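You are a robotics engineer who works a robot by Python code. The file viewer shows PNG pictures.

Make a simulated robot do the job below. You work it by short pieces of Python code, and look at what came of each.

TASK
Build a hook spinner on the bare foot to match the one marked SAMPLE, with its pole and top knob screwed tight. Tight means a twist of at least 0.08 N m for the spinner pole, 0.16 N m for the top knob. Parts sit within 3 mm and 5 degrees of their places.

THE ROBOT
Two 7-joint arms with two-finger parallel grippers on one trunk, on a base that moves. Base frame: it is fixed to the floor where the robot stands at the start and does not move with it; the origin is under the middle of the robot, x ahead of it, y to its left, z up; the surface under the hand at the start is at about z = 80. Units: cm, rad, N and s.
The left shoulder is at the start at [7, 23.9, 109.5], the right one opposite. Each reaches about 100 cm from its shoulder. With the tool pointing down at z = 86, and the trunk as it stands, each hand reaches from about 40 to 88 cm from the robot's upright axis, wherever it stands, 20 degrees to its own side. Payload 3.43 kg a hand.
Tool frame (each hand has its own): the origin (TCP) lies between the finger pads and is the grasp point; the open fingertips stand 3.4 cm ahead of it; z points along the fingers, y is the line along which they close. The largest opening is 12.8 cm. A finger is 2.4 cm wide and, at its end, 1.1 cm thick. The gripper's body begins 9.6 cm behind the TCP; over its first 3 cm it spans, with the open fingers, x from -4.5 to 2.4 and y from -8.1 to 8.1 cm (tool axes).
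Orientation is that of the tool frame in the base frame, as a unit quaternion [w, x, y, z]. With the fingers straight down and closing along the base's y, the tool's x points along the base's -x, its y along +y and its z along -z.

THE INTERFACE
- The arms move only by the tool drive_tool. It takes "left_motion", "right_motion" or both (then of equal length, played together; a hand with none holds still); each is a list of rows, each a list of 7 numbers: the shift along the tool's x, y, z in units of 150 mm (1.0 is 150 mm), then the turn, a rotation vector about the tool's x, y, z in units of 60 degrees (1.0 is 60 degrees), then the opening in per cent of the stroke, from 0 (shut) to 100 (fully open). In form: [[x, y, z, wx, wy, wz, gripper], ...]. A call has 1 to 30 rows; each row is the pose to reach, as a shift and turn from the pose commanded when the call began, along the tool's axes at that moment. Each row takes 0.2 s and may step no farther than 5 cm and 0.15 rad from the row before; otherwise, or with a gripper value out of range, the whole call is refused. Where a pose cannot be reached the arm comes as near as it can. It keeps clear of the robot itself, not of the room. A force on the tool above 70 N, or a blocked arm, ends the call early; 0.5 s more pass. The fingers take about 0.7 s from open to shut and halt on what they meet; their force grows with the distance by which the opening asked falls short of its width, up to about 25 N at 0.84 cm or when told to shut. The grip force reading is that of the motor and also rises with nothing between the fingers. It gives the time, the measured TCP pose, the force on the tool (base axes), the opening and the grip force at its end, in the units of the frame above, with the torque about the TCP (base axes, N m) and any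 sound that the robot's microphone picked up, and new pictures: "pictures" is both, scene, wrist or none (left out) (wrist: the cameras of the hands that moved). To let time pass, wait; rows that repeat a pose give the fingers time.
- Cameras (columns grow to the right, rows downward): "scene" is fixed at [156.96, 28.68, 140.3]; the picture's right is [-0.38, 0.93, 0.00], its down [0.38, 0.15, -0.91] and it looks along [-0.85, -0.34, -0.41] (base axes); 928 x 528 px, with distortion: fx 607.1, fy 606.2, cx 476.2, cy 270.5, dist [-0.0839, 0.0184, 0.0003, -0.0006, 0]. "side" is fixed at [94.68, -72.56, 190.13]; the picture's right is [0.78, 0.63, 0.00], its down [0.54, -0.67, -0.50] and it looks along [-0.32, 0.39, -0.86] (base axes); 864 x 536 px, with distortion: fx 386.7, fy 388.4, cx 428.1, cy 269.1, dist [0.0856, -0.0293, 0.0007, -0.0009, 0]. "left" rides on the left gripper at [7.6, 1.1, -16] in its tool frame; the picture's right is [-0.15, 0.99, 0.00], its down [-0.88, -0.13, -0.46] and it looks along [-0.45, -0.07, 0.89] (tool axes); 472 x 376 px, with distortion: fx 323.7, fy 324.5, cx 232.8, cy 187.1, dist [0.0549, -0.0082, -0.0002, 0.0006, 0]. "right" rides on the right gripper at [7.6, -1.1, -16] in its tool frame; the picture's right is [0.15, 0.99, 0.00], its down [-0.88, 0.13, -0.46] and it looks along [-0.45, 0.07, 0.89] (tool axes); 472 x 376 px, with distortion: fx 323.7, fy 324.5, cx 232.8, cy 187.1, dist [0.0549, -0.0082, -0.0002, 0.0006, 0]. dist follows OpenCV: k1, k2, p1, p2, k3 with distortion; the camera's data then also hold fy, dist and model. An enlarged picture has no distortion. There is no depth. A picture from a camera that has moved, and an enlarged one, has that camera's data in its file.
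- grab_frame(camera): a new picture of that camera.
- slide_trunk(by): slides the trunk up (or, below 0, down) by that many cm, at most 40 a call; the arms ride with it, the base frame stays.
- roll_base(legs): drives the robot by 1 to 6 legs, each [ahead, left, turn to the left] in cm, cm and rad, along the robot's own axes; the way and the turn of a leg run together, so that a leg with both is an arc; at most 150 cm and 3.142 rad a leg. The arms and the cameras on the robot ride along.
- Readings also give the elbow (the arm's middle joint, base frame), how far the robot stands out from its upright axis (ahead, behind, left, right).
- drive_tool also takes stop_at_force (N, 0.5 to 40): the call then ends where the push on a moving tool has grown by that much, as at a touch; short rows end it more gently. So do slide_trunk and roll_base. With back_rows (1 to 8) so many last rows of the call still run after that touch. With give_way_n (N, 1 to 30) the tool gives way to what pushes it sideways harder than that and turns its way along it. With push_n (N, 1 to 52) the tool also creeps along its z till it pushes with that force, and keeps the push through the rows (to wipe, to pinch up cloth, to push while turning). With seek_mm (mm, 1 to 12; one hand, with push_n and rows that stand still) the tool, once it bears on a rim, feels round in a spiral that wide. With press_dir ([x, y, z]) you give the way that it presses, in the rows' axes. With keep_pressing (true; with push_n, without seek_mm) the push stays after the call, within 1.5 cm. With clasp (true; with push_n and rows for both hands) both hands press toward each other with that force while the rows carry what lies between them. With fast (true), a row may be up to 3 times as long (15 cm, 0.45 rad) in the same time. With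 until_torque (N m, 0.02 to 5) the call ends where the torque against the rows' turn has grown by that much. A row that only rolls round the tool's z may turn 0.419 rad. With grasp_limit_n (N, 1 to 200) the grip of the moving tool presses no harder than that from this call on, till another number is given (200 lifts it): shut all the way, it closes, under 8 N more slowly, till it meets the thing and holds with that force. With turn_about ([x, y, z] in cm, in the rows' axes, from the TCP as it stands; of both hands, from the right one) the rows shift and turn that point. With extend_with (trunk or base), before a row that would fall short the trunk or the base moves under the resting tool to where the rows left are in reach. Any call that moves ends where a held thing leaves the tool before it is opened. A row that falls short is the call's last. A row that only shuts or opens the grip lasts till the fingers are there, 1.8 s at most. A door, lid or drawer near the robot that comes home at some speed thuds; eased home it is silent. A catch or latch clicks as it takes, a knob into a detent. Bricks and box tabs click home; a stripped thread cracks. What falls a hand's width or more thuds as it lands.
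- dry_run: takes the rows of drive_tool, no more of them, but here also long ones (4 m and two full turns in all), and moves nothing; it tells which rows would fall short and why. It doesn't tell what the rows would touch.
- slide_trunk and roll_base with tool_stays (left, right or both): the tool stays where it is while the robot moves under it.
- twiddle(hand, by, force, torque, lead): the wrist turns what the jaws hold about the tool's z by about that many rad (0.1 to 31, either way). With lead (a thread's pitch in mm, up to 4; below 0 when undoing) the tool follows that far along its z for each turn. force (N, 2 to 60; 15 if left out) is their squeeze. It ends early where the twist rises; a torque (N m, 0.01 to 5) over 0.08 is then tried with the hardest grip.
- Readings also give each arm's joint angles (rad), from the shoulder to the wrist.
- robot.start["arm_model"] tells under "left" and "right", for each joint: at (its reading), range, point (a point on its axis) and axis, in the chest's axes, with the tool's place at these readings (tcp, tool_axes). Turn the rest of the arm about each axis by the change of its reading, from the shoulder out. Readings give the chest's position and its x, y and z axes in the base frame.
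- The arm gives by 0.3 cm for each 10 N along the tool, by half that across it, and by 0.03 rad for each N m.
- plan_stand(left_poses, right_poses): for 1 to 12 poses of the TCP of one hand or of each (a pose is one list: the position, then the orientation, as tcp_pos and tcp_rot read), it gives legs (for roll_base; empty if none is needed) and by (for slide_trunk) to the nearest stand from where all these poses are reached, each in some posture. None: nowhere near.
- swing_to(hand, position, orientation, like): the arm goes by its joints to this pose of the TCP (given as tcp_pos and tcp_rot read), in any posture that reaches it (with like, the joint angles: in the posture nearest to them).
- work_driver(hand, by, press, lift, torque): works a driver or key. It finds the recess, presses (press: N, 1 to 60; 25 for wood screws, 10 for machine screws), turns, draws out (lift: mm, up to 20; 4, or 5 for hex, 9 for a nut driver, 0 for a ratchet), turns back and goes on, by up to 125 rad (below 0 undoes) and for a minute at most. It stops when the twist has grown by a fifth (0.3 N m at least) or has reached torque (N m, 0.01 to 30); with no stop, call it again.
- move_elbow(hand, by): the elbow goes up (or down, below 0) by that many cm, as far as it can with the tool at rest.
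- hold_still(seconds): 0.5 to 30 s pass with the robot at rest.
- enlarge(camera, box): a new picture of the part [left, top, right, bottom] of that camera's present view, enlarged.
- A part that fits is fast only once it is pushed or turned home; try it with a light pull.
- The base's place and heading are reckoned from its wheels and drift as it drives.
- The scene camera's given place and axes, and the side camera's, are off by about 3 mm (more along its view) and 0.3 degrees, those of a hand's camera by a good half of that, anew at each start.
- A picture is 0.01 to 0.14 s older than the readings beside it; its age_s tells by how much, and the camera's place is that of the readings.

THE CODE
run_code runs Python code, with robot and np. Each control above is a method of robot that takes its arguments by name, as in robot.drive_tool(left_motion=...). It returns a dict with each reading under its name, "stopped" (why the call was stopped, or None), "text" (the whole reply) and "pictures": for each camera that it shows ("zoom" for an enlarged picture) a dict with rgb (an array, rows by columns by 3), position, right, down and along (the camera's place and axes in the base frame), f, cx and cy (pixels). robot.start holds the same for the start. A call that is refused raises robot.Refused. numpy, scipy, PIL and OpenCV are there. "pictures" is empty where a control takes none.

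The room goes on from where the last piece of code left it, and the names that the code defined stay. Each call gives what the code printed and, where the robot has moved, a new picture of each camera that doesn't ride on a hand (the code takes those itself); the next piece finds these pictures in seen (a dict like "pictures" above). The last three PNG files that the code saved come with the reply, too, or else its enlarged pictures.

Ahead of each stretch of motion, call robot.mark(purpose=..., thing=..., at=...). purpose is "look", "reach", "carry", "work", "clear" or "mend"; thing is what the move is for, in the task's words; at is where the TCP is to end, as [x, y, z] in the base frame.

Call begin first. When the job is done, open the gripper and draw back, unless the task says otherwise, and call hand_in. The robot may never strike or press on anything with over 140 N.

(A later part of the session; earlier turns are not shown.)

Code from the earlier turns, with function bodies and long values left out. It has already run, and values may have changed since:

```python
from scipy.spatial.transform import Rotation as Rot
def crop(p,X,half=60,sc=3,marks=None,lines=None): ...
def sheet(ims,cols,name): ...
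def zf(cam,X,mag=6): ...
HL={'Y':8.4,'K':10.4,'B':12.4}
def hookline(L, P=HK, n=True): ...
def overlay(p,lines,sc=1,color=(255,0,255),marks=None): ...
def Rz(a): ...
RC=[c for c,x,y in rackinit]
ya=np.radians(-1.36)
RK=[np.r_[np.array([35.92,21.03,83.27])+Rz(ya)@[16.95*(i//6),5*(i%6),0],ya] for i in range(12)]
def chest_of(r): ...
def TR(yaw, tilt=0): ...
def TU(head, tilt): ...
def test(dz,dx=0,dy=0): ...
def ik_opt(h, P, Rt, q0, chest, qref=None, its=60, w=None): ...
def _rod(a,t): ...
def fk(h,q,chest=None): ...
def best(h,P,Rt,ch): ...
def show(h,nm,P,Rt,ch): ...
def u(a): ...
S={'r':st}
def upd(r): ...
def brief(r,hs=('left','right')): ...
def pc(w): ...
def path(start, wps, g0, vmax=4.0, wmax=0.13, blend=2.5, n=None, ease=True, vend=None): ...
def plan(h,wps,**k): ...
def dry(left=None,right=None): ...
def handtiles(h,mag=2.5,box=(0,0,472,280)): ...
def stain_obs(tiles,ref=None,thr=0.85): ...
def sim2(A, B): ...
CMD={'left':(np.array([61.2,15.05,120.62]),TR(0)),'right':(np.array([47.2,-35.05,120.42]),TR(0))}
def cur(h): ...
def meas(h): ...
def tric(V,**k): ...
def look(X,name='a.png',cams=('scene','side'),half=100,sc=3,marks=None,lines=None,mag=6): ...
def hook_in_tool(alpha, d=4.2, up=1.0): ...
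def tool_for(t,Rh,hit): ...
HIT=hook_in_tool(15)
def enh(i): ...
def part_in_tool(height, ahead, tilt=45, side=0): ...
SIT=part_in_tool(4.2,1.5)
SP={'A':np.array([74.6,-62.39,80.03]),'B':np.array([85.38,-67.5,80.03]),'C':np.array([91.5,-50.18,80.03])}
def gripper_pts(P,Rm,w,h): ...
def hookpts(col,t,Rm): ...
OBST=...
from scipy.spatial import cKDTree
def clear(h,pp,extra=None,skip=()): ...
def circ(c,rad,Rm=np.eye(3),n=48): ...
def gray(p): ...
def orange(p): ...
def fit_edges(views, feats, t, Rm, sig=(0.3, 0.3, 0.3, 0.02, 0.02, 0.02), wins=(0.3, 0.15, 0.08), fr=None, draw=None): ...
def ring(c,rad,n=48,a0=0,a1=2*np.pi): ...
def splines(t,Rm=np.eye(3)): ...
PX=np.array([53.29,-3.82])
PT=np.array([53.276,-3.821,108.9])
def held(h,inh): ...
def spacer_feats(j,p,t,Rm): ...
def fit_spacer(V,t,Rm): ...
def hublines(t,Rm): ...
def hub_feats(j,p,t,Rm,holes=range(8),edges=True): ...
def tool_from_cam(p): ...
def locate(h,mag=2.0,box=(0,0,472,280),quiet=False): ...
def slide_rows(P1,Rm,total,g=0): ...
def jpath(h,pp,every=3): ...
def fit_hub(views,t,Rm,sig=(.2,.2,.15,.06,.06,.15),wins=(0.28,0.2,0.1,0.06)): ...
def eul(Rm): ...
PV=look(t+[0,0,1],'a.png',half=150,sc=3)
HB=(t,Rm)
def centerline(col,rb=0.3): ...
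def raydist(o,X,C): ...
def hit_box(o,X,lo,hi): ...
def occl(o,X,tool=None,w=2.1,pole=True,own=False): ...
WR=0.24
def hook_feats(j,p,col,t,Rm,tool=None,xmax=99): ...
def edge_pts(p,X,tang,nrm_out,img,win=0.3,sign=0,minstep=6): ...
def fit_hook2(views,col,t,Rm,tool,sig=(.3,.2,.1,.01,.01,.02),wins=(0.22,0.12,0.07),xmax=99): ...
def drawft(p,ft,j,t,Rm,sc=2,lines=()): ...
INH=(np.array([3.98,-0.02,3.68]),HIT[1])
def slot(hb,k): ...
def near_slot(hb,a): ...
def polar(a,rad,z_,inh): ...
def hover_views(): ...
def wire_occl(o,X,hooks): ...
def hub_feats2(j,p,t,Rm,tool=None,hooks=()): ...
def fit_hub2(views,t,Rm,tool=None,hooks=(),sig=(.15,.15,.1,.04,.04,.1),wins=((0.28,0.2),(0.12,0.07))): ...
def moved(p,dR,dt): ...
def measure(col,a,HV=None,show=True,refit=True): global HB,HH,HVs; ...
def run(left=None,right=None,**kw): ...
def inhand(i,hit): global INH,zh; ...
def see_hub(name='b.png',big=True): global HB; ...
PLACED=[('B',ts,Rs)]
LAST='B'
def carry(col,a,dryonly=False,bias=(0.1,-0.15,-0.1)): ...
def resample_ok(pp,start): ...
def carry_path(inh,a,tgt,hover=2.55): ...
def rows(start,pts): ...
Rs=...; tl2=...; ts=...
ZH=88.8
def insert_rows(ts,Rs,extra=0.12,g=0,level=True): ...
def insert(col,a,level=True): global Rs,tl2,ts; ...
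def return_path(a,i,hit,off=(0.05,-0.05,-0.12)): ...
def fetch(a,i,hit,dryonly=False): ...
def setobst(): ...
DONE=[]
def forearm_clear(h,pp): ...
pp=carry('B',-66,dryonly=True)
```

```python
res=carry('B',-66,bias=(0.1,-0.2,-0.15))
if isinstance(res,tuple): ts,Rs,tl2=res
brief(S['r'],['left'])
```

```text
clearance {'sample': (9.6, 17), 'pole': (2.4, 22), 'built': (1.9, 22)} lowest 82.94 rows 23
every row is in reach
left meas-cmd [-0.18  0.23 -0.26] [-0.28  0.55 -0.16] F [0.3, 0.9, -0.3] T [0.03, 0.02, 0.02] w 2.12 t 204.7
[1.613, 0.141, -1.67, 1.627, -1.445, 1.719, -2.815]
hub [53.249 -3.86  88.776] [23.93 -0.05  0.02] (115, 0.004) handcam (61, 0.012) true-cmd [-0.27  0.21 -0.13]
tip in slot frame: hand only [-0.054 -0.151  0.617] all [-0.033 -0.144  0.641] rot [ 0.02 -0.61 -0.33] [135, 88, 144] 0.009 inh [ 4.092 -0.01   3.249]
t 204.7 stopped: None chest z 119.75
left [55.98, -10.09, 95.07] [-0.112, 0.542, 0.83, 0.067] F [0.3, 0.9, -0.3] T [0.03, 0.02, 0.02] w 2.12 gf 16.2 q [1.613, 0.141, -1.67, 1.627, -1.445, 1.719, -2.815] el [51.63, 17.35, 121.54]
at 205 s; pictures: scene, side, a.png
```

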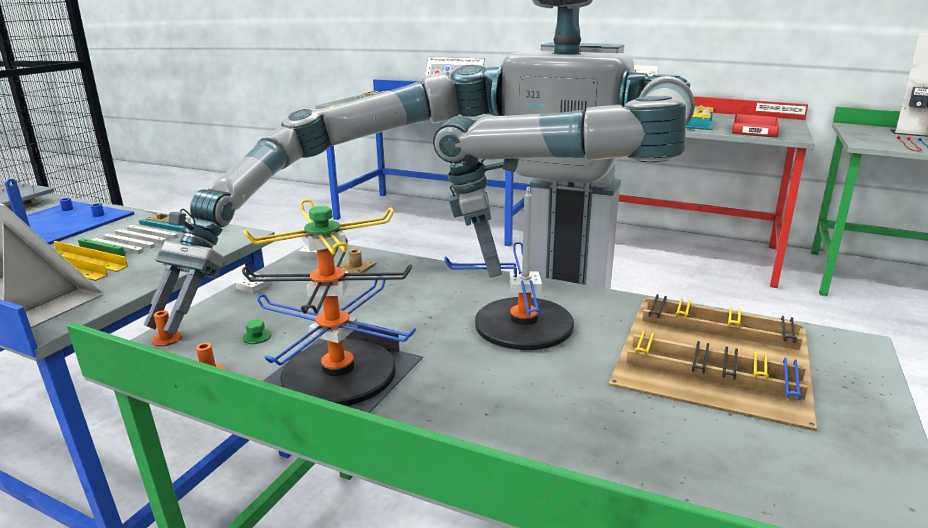

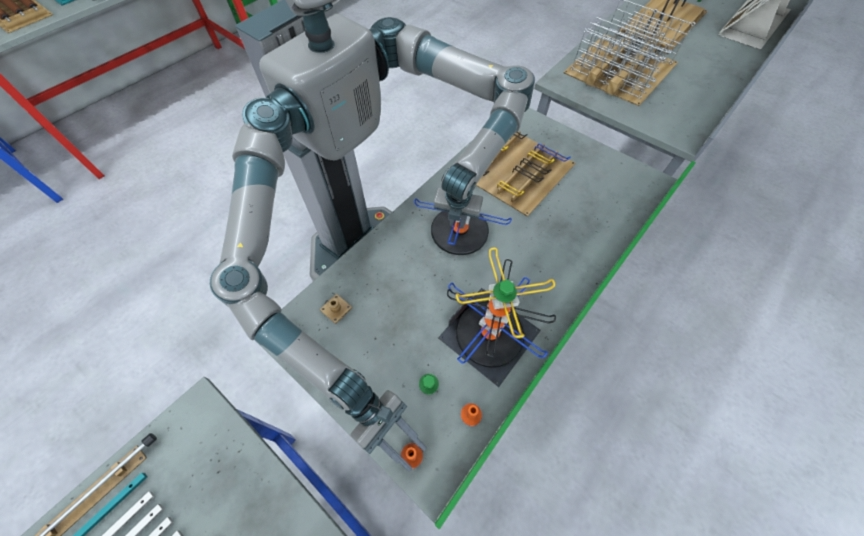

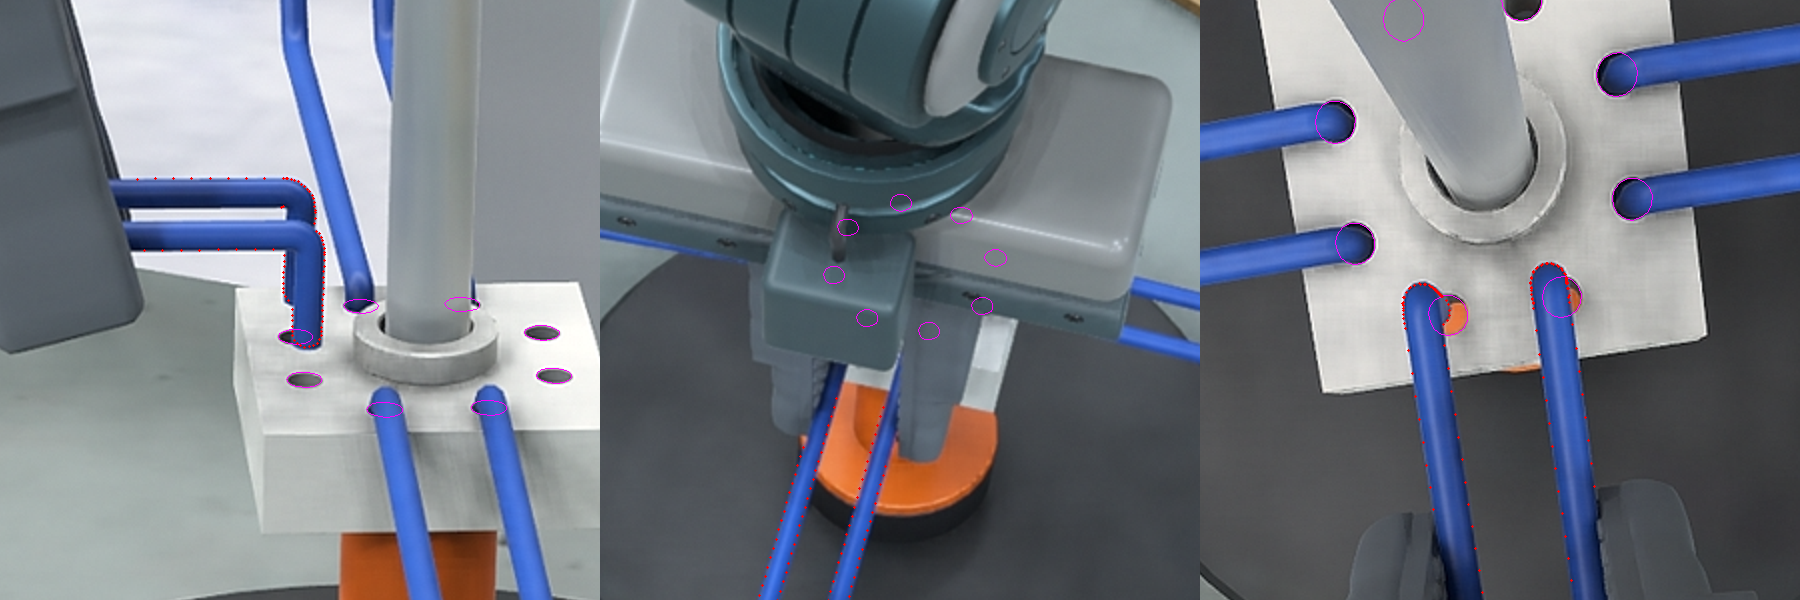

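```python
insert('B',-66)
```

```text
left meas-cmd [-0.1   0.12  0.08] [-0.07  0.41 -0.1 ] F [-0.9, -0.4, 1.3] T [0.04, 0.06, -0.02] w 2.12 t 207.0
hub [53.216 -3.877 88.758] [24.   -0.06  0.08] (95, 0.005) handcam (37, 0.006) true-cmd [-0.28  0.26 -0.01]
tip in slot frame: hand only [-0.231 -0.088 -1.591] all [-0.212 -0.059 -1.557] rot [ 0.04  3.12 -2.72] [110, 88, 142] 0.019 inh [ 4.151 -0.021  3.225]
at 207 s; pictures: scene, side, a.png
```

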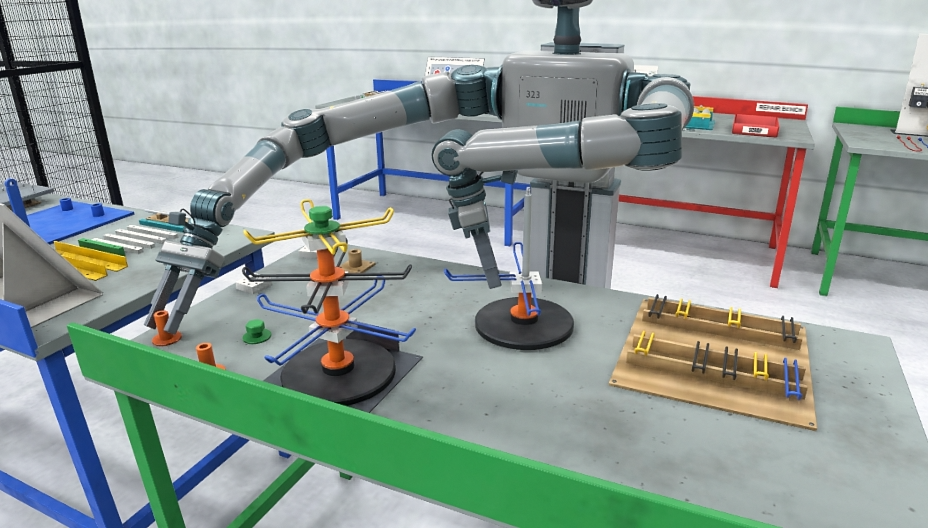

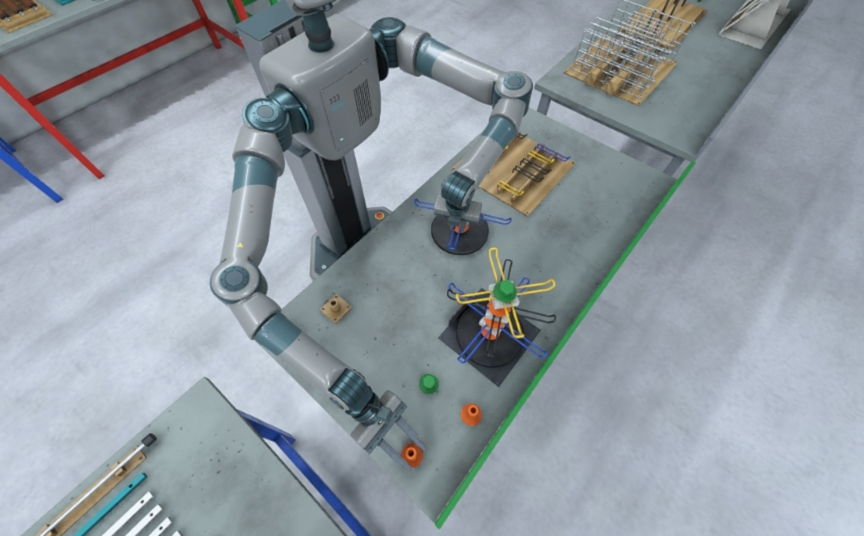

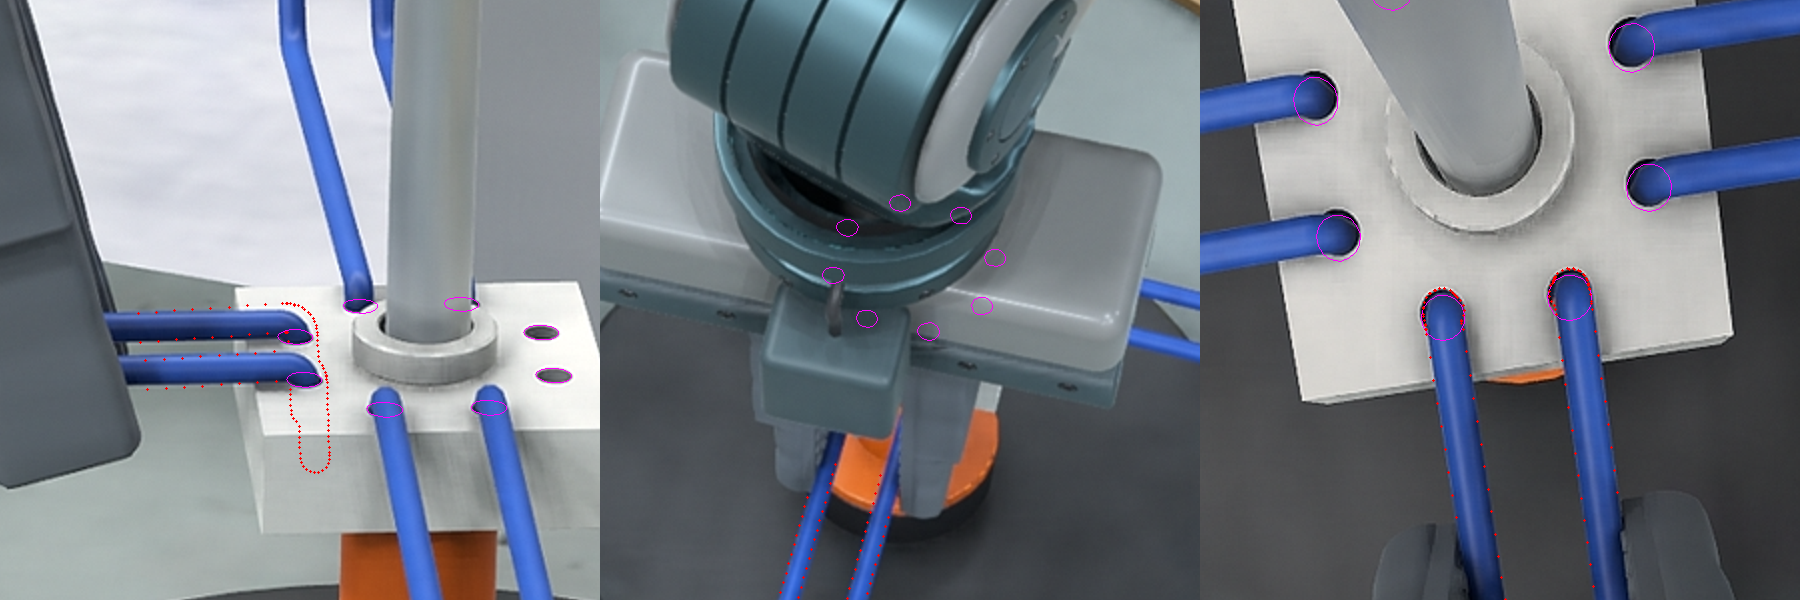

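```python
def wire_occl(o,X,hooks,r=WR+0.05):
    m=np.zeros(len(X),bool)
    for col,t,Rm in hooks:
        C=np.concatenate([np.linspace(a,b,max(2,int(np.linalg.norm(b-a)/0.08))) for a,b,_ in hookline(HL[col])])
        C=C[~((C[:,0]<0.15)&(C[:,2]>-0.15))]@Rm.T+t
        C=C[(C[:,2]>HB[0][2]+1.95)|(np.linalg.norm(C[:,:2]-PX,axis=1)>2.6)]
        m|=raydist(o,X,C)<r
    return m
_hf=hook_feats
def hook_feats(j,p,col,t,Rm,tool=None,xmax=99):
    (j,img,X,Tg,No,sn,ms),=_hf(j,p,col,t,Rm,tool,xmax)
    W=X@Rm.T+t; Y=(W-HB[0])@HB[1]; k=~((abs(Y[:,0])<2.9)&(abs(Y[:,1])<2.9)&(Y[:,2]<1.9)&(Y[:,2]>-0.5))
    return [(j,img,X[k],Tg[k],No[k],sn,ms)]
ts,Rs,tl2=measure('B',-66,HVs,show=False)
PLACED.append(('B',ts,Rs)); setobst()
pp=fetch(-66,11,HIT)
```

```text
hub [53.183 -3.887 88.743] [24.   -0.04  0.06] (109, 0.005) handcam (64, 0.002) true-cmd [-0.28  0.18 -0.  ]
tip in slot frame: hand only [-0.147  0.024 -1.588] all [ 0.013  0.023 -1.638] rot [ 0.54 -0.19 -0.11] [129, 85, 76] 0.009 inh [ 4.088 -0.026  3.306]
clearance {'sample': (10.7, 3), 'pole': (3.4, 0), 'built': (0.3, 0)} lowest 81.87 rows 20
(np.float64(4.0089454350400695), 0.13935822497735292)
every row is in reach
left meas-cmd [-0.2   0.09 -0.03] [ 0.09  0.44 -0.11] F [0.3, -0.2, -0.5] T [0.01, 0.0, 0.0] w 3.61 t 207.5
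left meas-cmd [ 0.12  0.16 -0.4 ] [-0.32  0.41 -0.22] F [-0.2, 0.3, 0.6] T [0.02, 0.03, -0.01] w 2.12 t 213.1
[1.436, 1.072, -1.71, 1.332, -1.508, 1.56, -2.916] 16.0
in hand [ 4.193 -0.012  3.138] nominal [4.057 0.    3.487] [-0.18 -0.08  0.04] [170] 0.003
hub [53.255 -3.759 88.871] [24.06 -0.02  3.09] tilt 3.09 (238, 0.005)
at 213 s; pictures: scene, side, c.png, b.png
```

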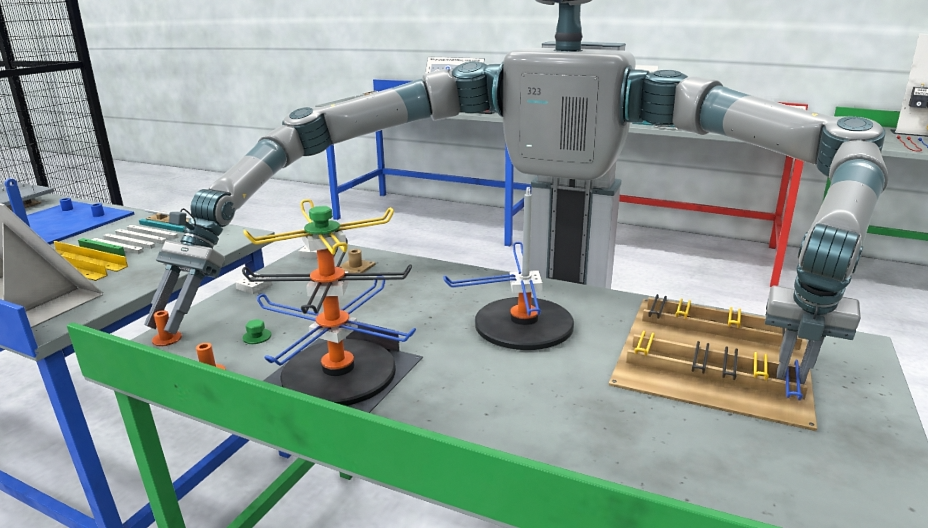

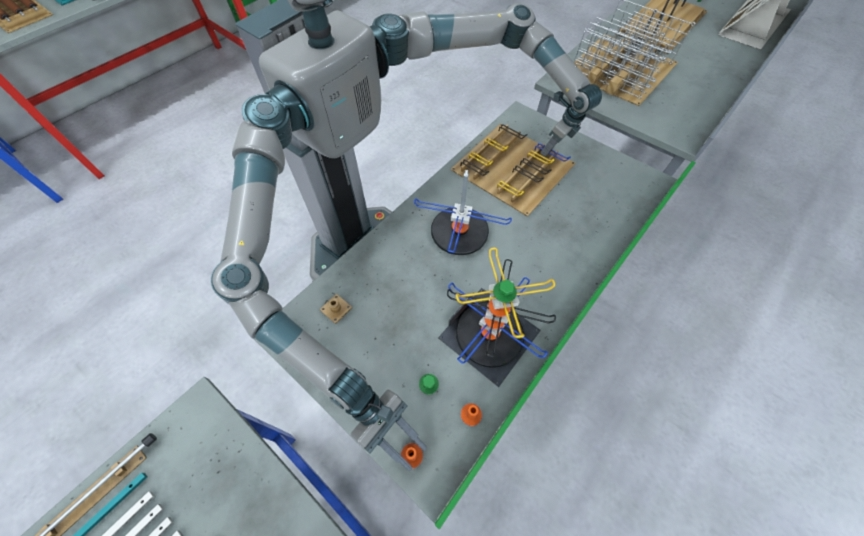

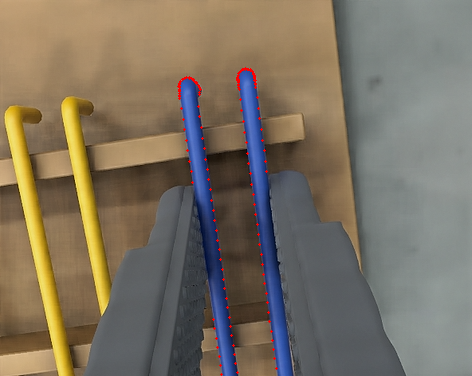

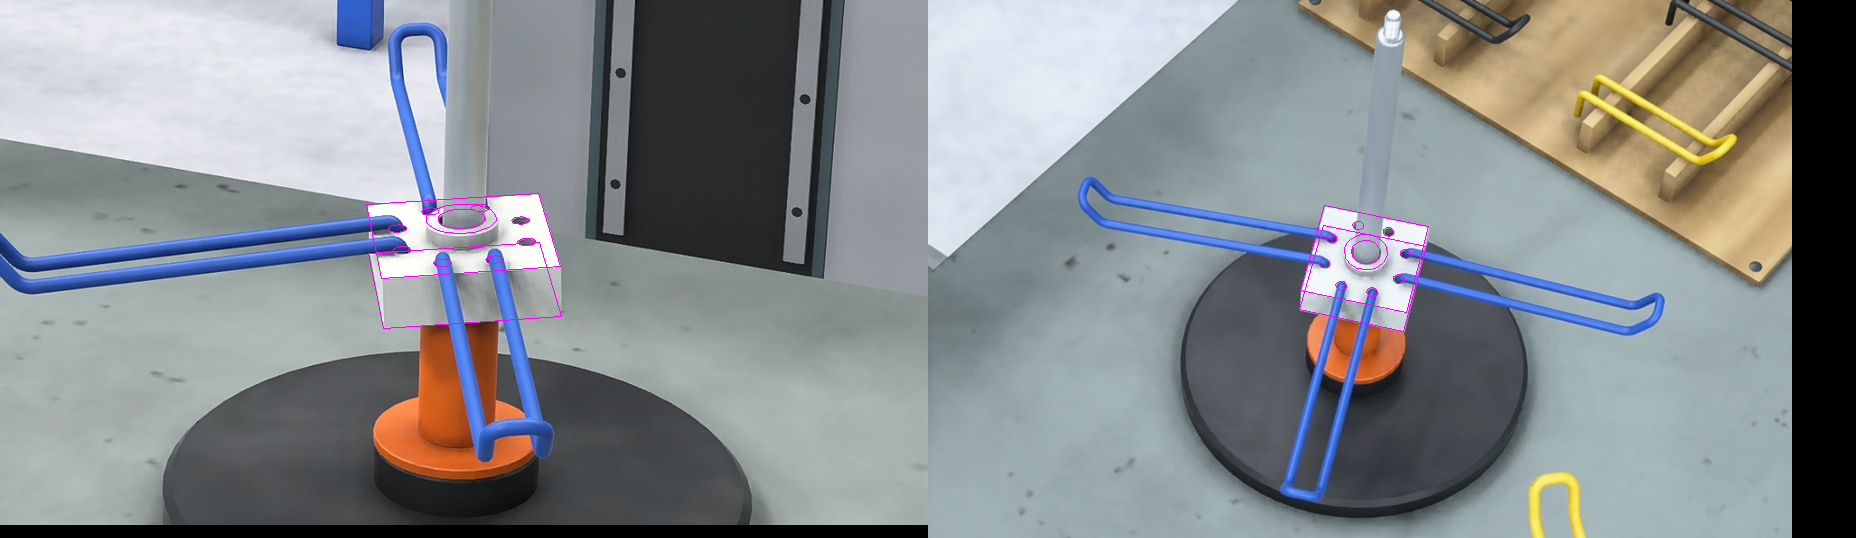

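```python
CMD['left']=(CMD['left'][0]+[0,0.12,-0.15],CMD['left'][1])
def resync():
    global PLACED
    PLACED=[(c,*near_slot(HB,np.degrees(np.arctan2(Rm[1,0],Rm[0,0])))) for c,t,Rm in PLACED]
    if PLACED or DONE: setobst()
def carry(col,a,dryonly=False,bias=(0.15,-0.1,-0.12)):
    global ts,Rs,tl2
    name={'B':'blue','K':'black','Y':'yellow'}; resync()
    t,Rk=near_slot(HB,a); pp=carry_path(INH,a,(t+np.array(bias),Rk))
    clear('left',pp,hookpts(col,*INH)); print(resample_ok(pp,cur('left')))
    if len(pp)>30: print('too long'); return pp
    d=dry(left=pp)
    if dryonly or 'every row' not in d['text']: print([(P+Rm@INH[0]).round(1).tolist() for P,Rm,g in pp]); return pp
    robot.mark(purpose='carry',thing=name[col]+' hook',at=pp[-1][0].tolist())
    r=run(left=pp); print(r['left_joint angles'])
    ts,Rs,tl2=measure(col,a,refit=False)
pp=carry('B',114)
```

```text
clearance {'sample': (27.1, 18), 'pole': (1.9, 18), 'built': (1.6, 18)} lowest 82.78 rows 19
(np.float64(3.3942104825479102), 0.13752891421075863)
every row is in reach
left meas-cmd [-0.04 -0.2   0.15] [-0.23  0.54 -0.58] F [-0.1, 0.0, 0.2] T [0.01, -0.01, 0.03] w 2.12 t 217.8
[1.599, 0.705, -1.674, 2.234, -1.679, 1.292, 0.384]
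hub [53.255 -3.759 88.871] [24.06 -0.02  3.09]  handcam (71, 0.006) true-cmd [-0.17 -0.07  0.15]
tip in slot frame: hand only [-0.127  0.142  0.928] all [-0.121  0.172  0.973] rot [-0.58 -0.26  0.81] [179, 86, 140] 0.007 inh [ 4.185 -0.005  3.093]
at 218 s; pictures: scene, side, a.png
```

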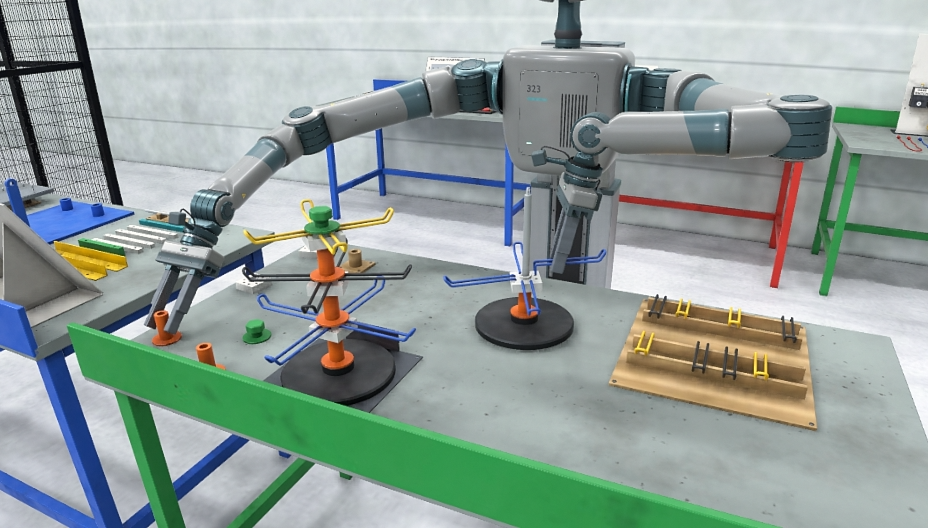

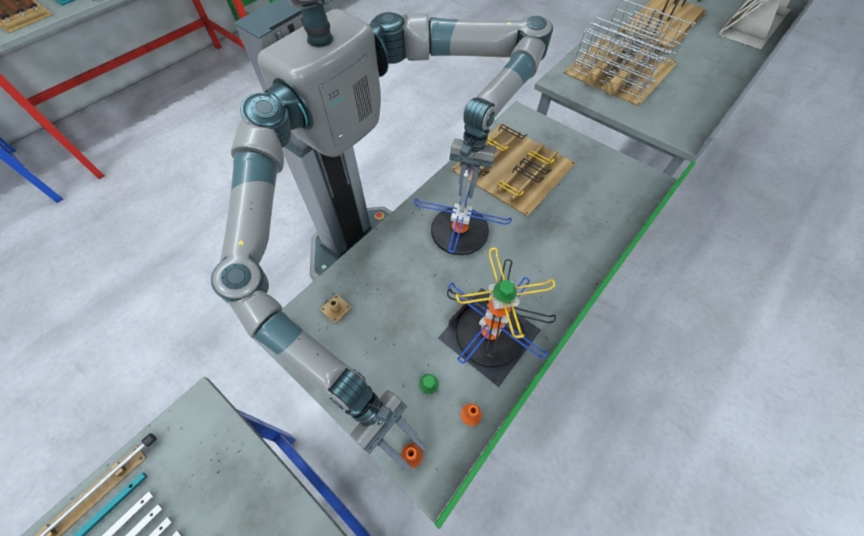

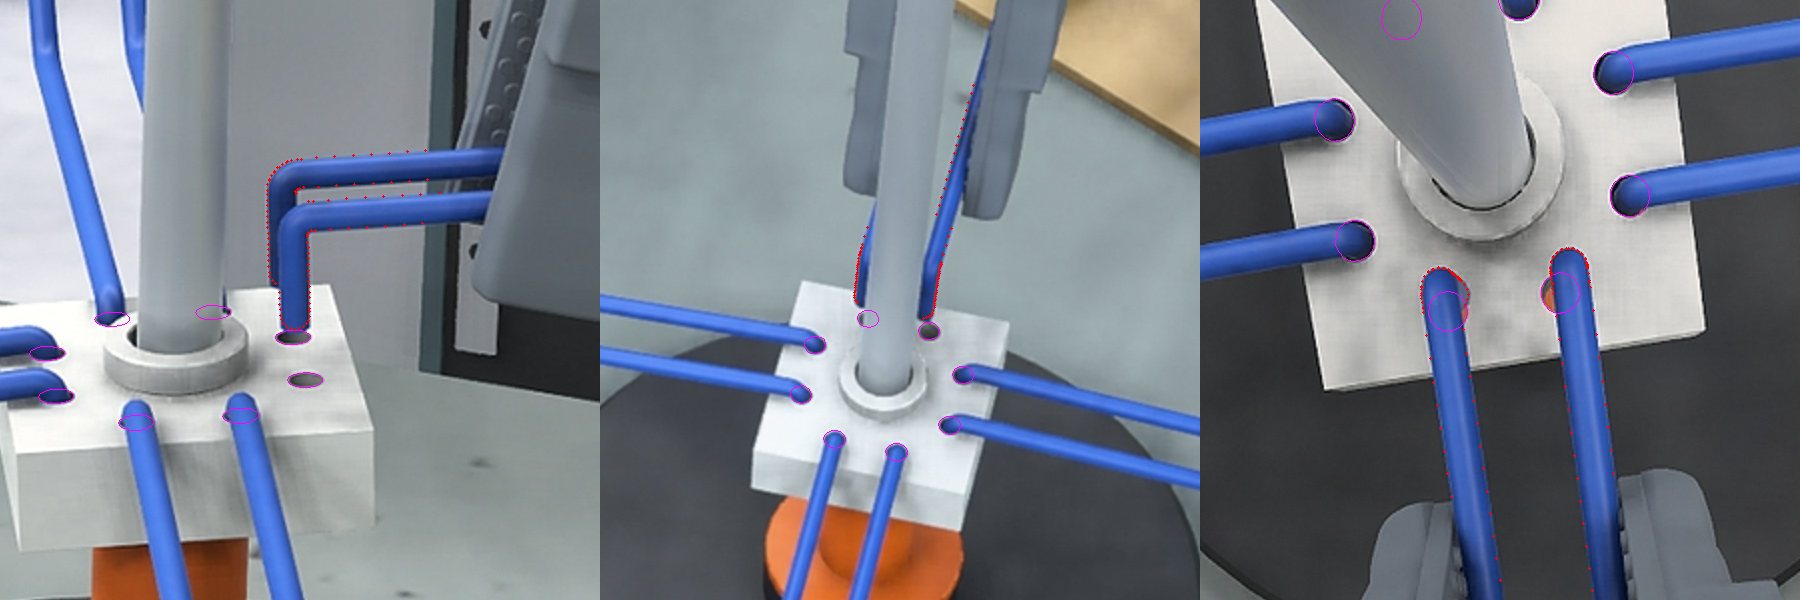

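```python
insert('B',114)
```

```text
STOP stopped in row 9 (left hand): the force on the tool changed by as much as was asked; the commanded pose now lies on the row's line, as far along as the tool got
left meas-cmd [-0.13 -0.03  0.  ] [-0.12  0.41 -0.3 ] F [-1.3, -0.3, 0.0] T [-0.05, 0.01, -0.02] w 2.12 t 220.5
hub [53.268 -3.752 88.805] [23.81 -0.02  0.09] (234, 0.006) handcam (79, 0.003) true-cmd [-0.18  0.05  0.14]
tip in slot frame: hand only [-0.005 -0.051 -1.633] all [ 0.02  -0.042 -1.631] rot [0.51 0.04 0.01] [115, 46, 73] 0.006 inh [ 4.18  -0.012  3.135]
at 221 s; pictures: scene, side, a.png
```

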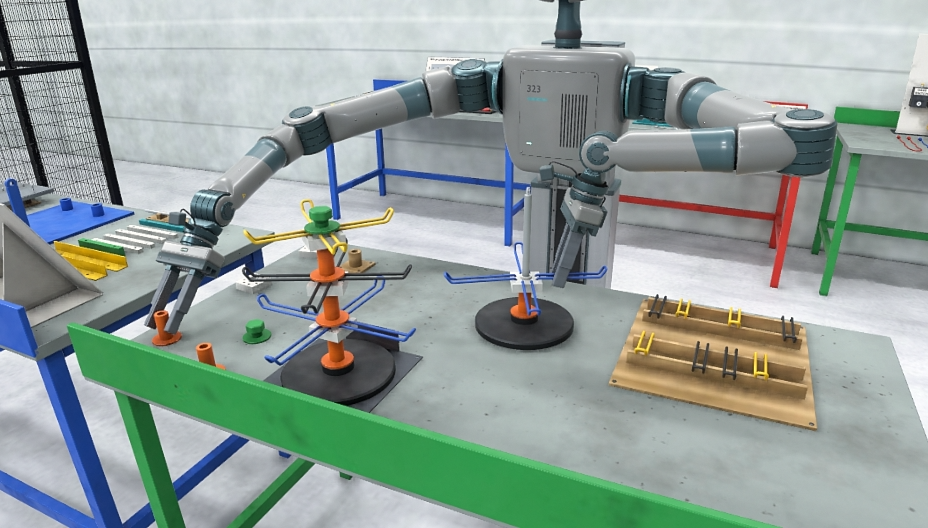

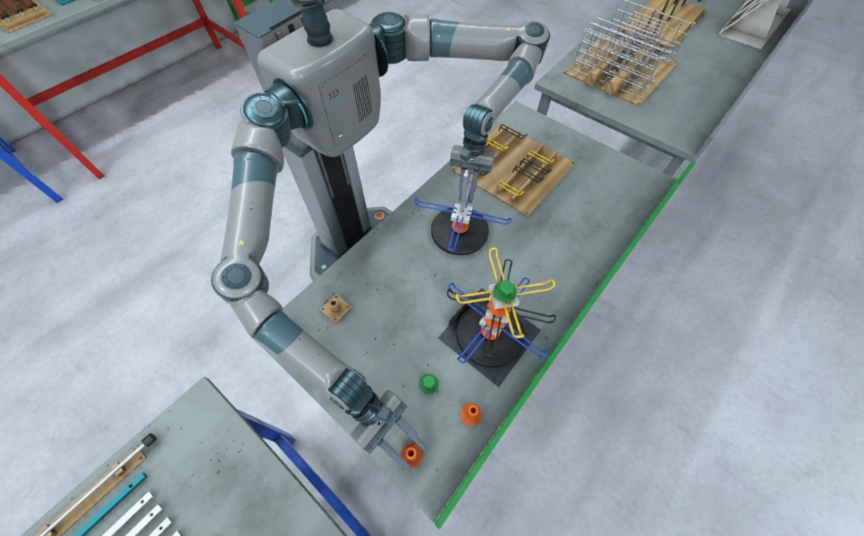

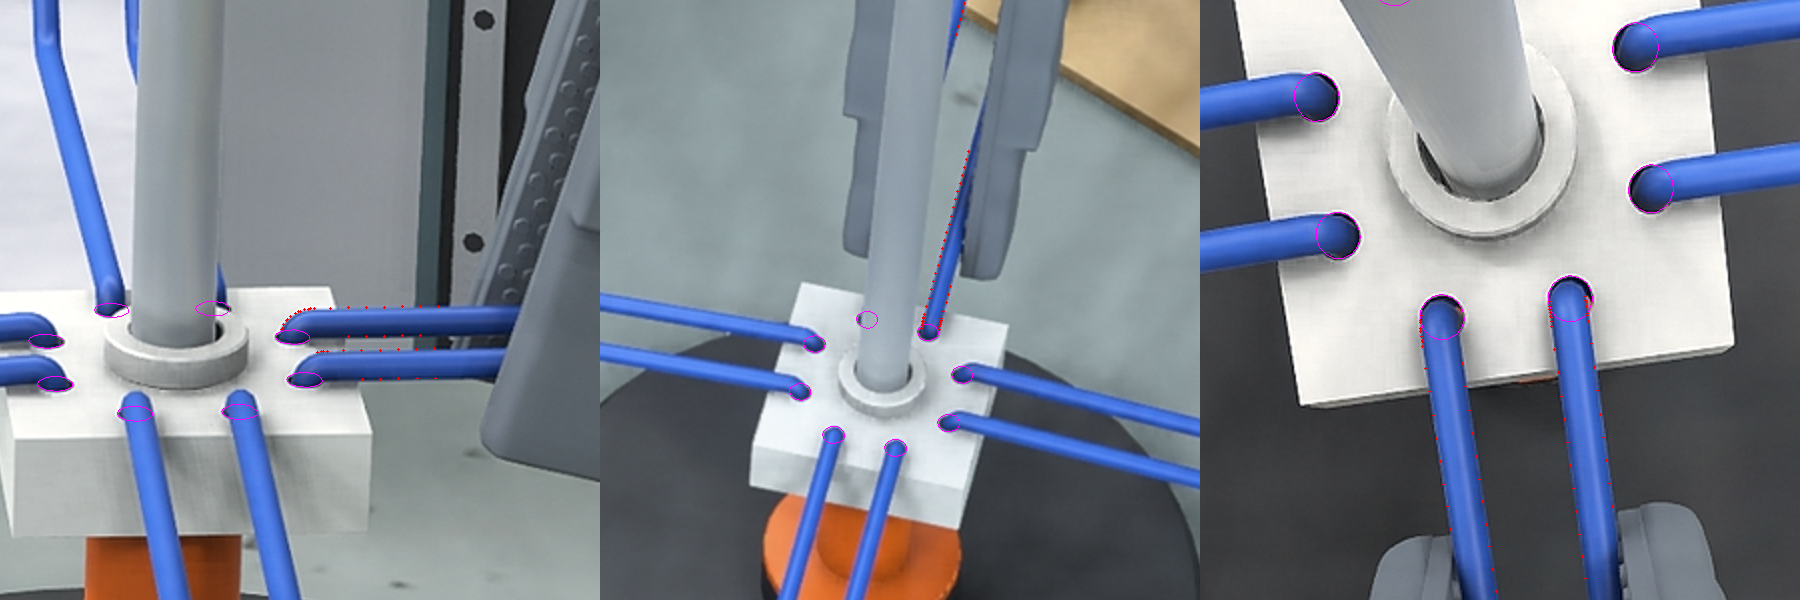

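```python
PLACED.append(('B',ts,Rs))
P0,R0_=cur('left'); c=np.r_[HB[0][:2]*0.5+PX*0.5+[0.15,-0.05],0]
pp=[]
for f_ in (0.06,0.2,0.38,0.56,0.74,0.88,0.97,1.0):
    Q=Rz(np.radians(-26.5*f_)); pp.append((c+Q@(P0-c)+[0,0,0.03],Q@R0_,0))
robot.mark(purpose='work',thing='hub with the blue hooks',at=pp[-1][0].tolist())
r=run(left=pp,stop_at_force=7)
HB=(HB[0],Rz(np.radians(-25))@HB[1]); PLACED=[(c_,*slot(HB,k)) for k,c_ in enumerate('BBBB')]
V=see_hub()
```

```text
left meas-cmd [-0.07 -0.15  0.07] [ 0.25  0.3  -0.03] F [-0.3, 0.2, 0.3] T [-0.06, 0.04, -0.07] w 2.12 t 222.6
hub [53.336 -3.802 88.807] [-1.74 -0.08  0.25] tilt 0.26 (227, 0.005)
at 223 s; pictures: scene, side, b.png
```

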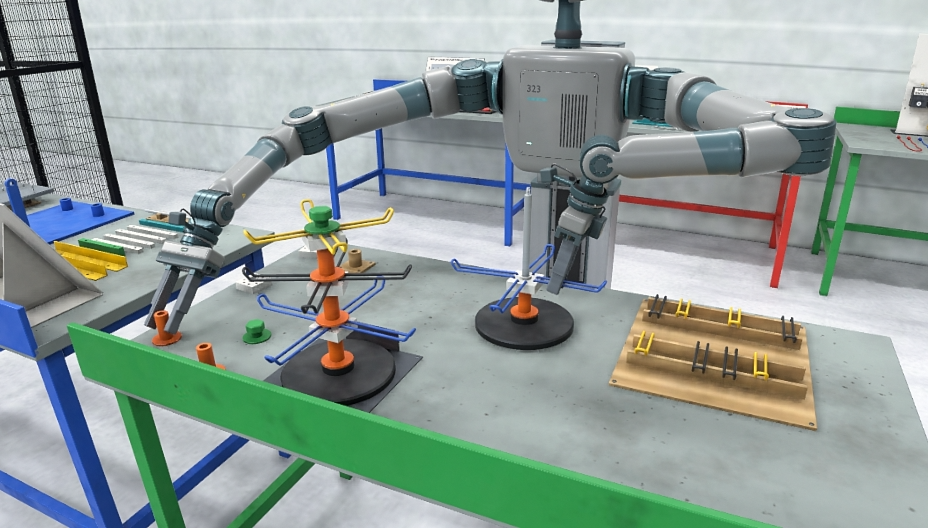

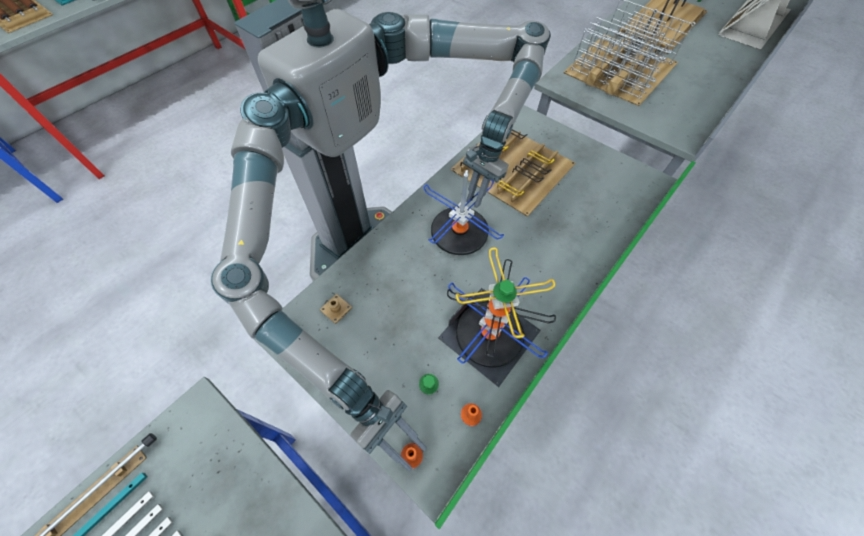

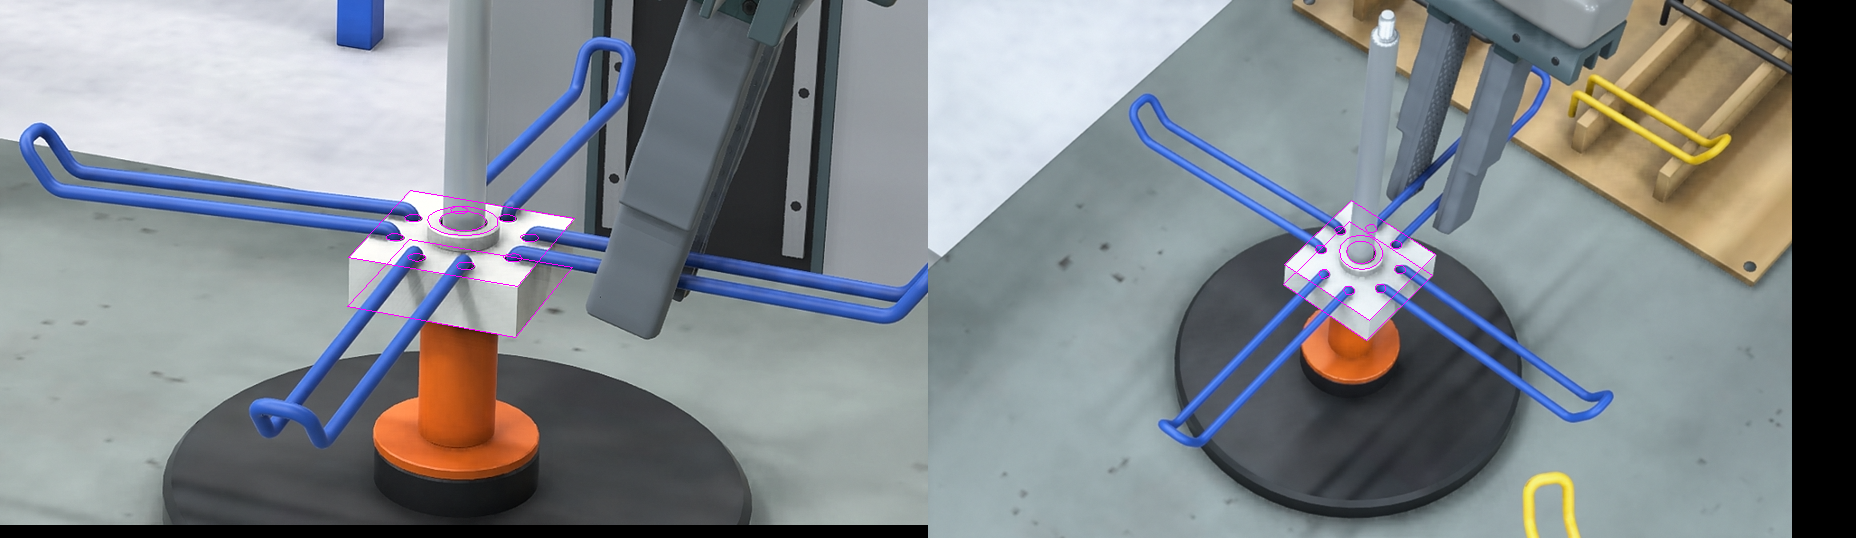

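```python
resync()
HIT=hook_in_tool(12)
def goto_next(a,i,hit):
    name={'B':'blue','K':'black','Y':'yellow'}
    pp=return_path(a,i,hit); clear('left',pp[2:]); print(resample_ok(pp,cur('left'))); d=dry(left=pp)
    if 'every row' not in d['text']: return pp
    P0,R0_=cur('left')
    robot.mark(purpose='clear',thing=name[LAST]+' hook',at=P0.tolist())
    r=run(left=[(P0,R0_,pc(3.6))])
    robot.mark(purpose='reach',thing=name[RC[i]]+' hook',at=pp[-1][0].tolist())
    r=run(left=pp)
pp=goto_next(88,8,HIT)
V=see_hub()
def grasp_spacer(key,head):
    global INH_R
    P0,R0_=cur('right'); robot.mark(purpose='reach',thing='spacer',at=P0.tolist())
    r=run(right=[(P0,R0_,0)],grasp_limit_n=12); print('grip',r['right_grip_force'])
    z=zf('right',SP[key]+[0,0,4],2.5); P,Rt=tool_from_cam(z); t,Rm=P+Rt@SIT[0],Rz(np.radians(head))
    ft=spacer_feats(0,z,t,Rm); ft=[ft[0],ft[1],ft[3]]
    t,Rm,n,e=fit_edges([z],ft,t,Rm,sig=(.3,.3,.1,.003,.003,1e-4)); INH_R=(Rt.T@(t-P),SIT[1]); print(t,eul(Rm),n,e,'in tool',INH_R[0],SIT[0])
    overlay(z,splines(t,Rm),1,color=(0,0,255)).save('c.png')
grasp_spacer('B',0)
```

```text
clearance {'sample': (28.4, 0), 'pole': (7.4, 0), 'built': (1.4, 2)} lowest 81.92 rows 13
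(np.float64(3.1623767543505266), 0.14550044973408907)
every row is in reach
left meas-cmd [-0.26 -0.05 -0.04] [ 0.41  0.46 -0.05] F [-0.1, 0.7, 0.1] T [-0.02, 0.0, 0.0] w 3.64 t 223.2
left meas-cmd [-0.09 -0.    0.04] [ 0.32  0.74 -0.06] F [-0.4, 0.4, 0.4] T [-0.03, -0.02, 0.0] w 3.59 t 226.8
hub [53.323 -3.807 88.802] [-1.86 -0.01  0.1 ] tilt 0.1 (226, 0.004)
right meas-cmd [-0.13 -0.05 -0.11] [ 0.15  0.18 -0.06] F [0.5, -0.6, 1.1] T [-0.08, -0.03, -0.03] w 2.53 t 228.7
grip 12.1
[ 85.592 -67.476  79.875] [-0.   -0.22  0.  ] [48, 19, 16] 0.008 in tool [-2.951 -0.003  4.58 ] [-2.97  0.    4.47]
at 229 s; pictures: scene, side, b.png, c.png
```

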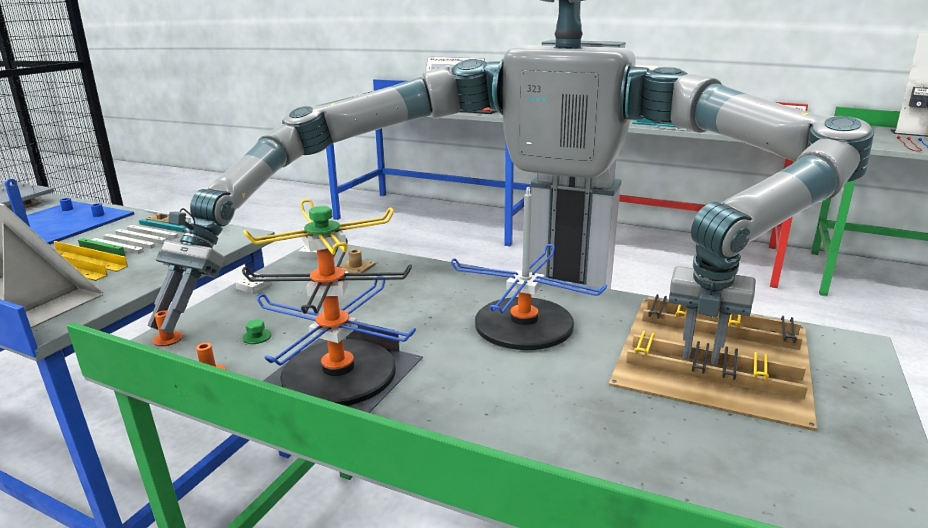

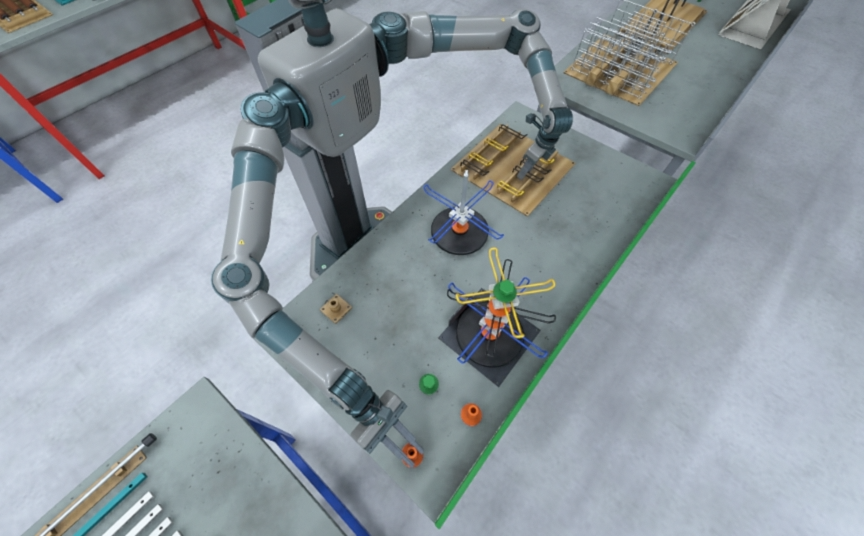

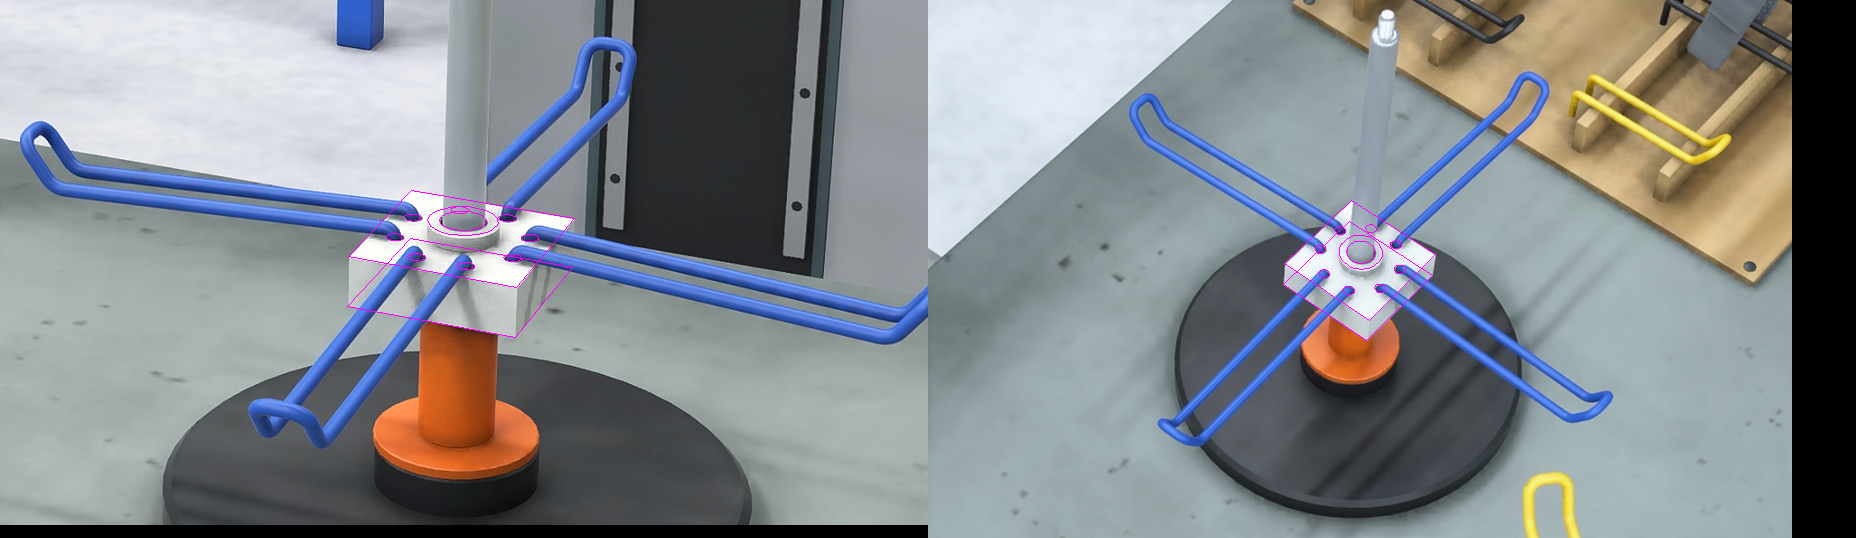

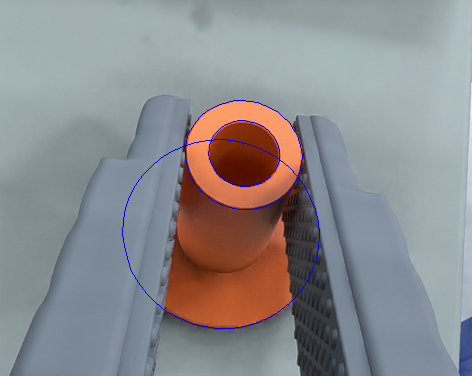

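```python
DONE+=PLACED; PLACED=[]; setobst()
spx=lambda inh: np.concatenate(splines(np.zeros(3)))@inh[1].T+inh[0]
def spacer_to_pole(mid,head=62):
    global PV,TS
    Ph,Rh=tool_for(np.r_[PT[:2],109.6],Rz(np.radians(head)),INH_R); Ph=Ph+[0.12,0.12,0]
    pp=plan('right',mid+[(Ph+[0,-8,2.8],Rh,0),(Ph+[0,0,2.4],Rh,0),(Ph,Rh,0)],vmax=3.9,blend=1.8)
    clear('right',pp,spx(INH_R)); print(resample_ok(pp,cur('right'))); d=dry(right=pp); jpath('right',pp,4)
    return pp
def see_spacer():
    global PV,TS
    t,Rm=cur('right')[0]+cur('right')[1]@INH_R[0],cur('right')[1]@INH_R[1]
    PV=look(np.r_[PX,111.5],'a.png',half=150,sc=3)
    for k in range(2): t,Rm,n,e=fit_spacer(PV,t,Rm)
    print('spacer',t,'axis',Rm[:,2],e,'mid off',t+Rm@[0,0,1.5]-PT); TS=(t,Rm)
    sheet([crop(PV[c],np.r_[PX,111.5],150,2,lines=splines(t,Rm),marks=[PT])[0] for c in ('scene','side')],2,'a.png')
P0,R0_=cur('right')
pp=spacer_to_pole([(P0+[-1.5,0,6],R0_,0),(np.array([60,-46,106.]),TU(30,42),0)])
```

```text
clearance {'sample': (9.3, 13), 'pole': (2.8, 24), 'built': (15.7, 16)} lowest 83.19 rows 25
(np.float64(3.787947163198363), 0.05901522197909327)
every row is in reach
[[  1.2    0.95  -1.42   1.01  -1.76   0.54   0.11   0.   111.6 ]
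 [  1.32   1.17  -1.46   1.49  -1.86   0.69   0.29   0.   116.66]
 [  1.41   1.33  -1.45   1.92  -1.82   0.83   0.3    0.   119.51]
 [  1.51   1.34  -1.38   2.21  -1.73   0.97   0.33   0.   120.96]
 [  1.58   1.09  -1.3    2.31  -1.69   1.07   0.46   0.01 122.24]
 [  1.65   0.76  -1.24   2.29  -1.66   1.13   0.55   0.   124.85]
 [  1.61   0.53  -1.28   2.24  -1.84   1.17   0.71   0.   123.61]]
at 229 s; pictures: scene, side
```

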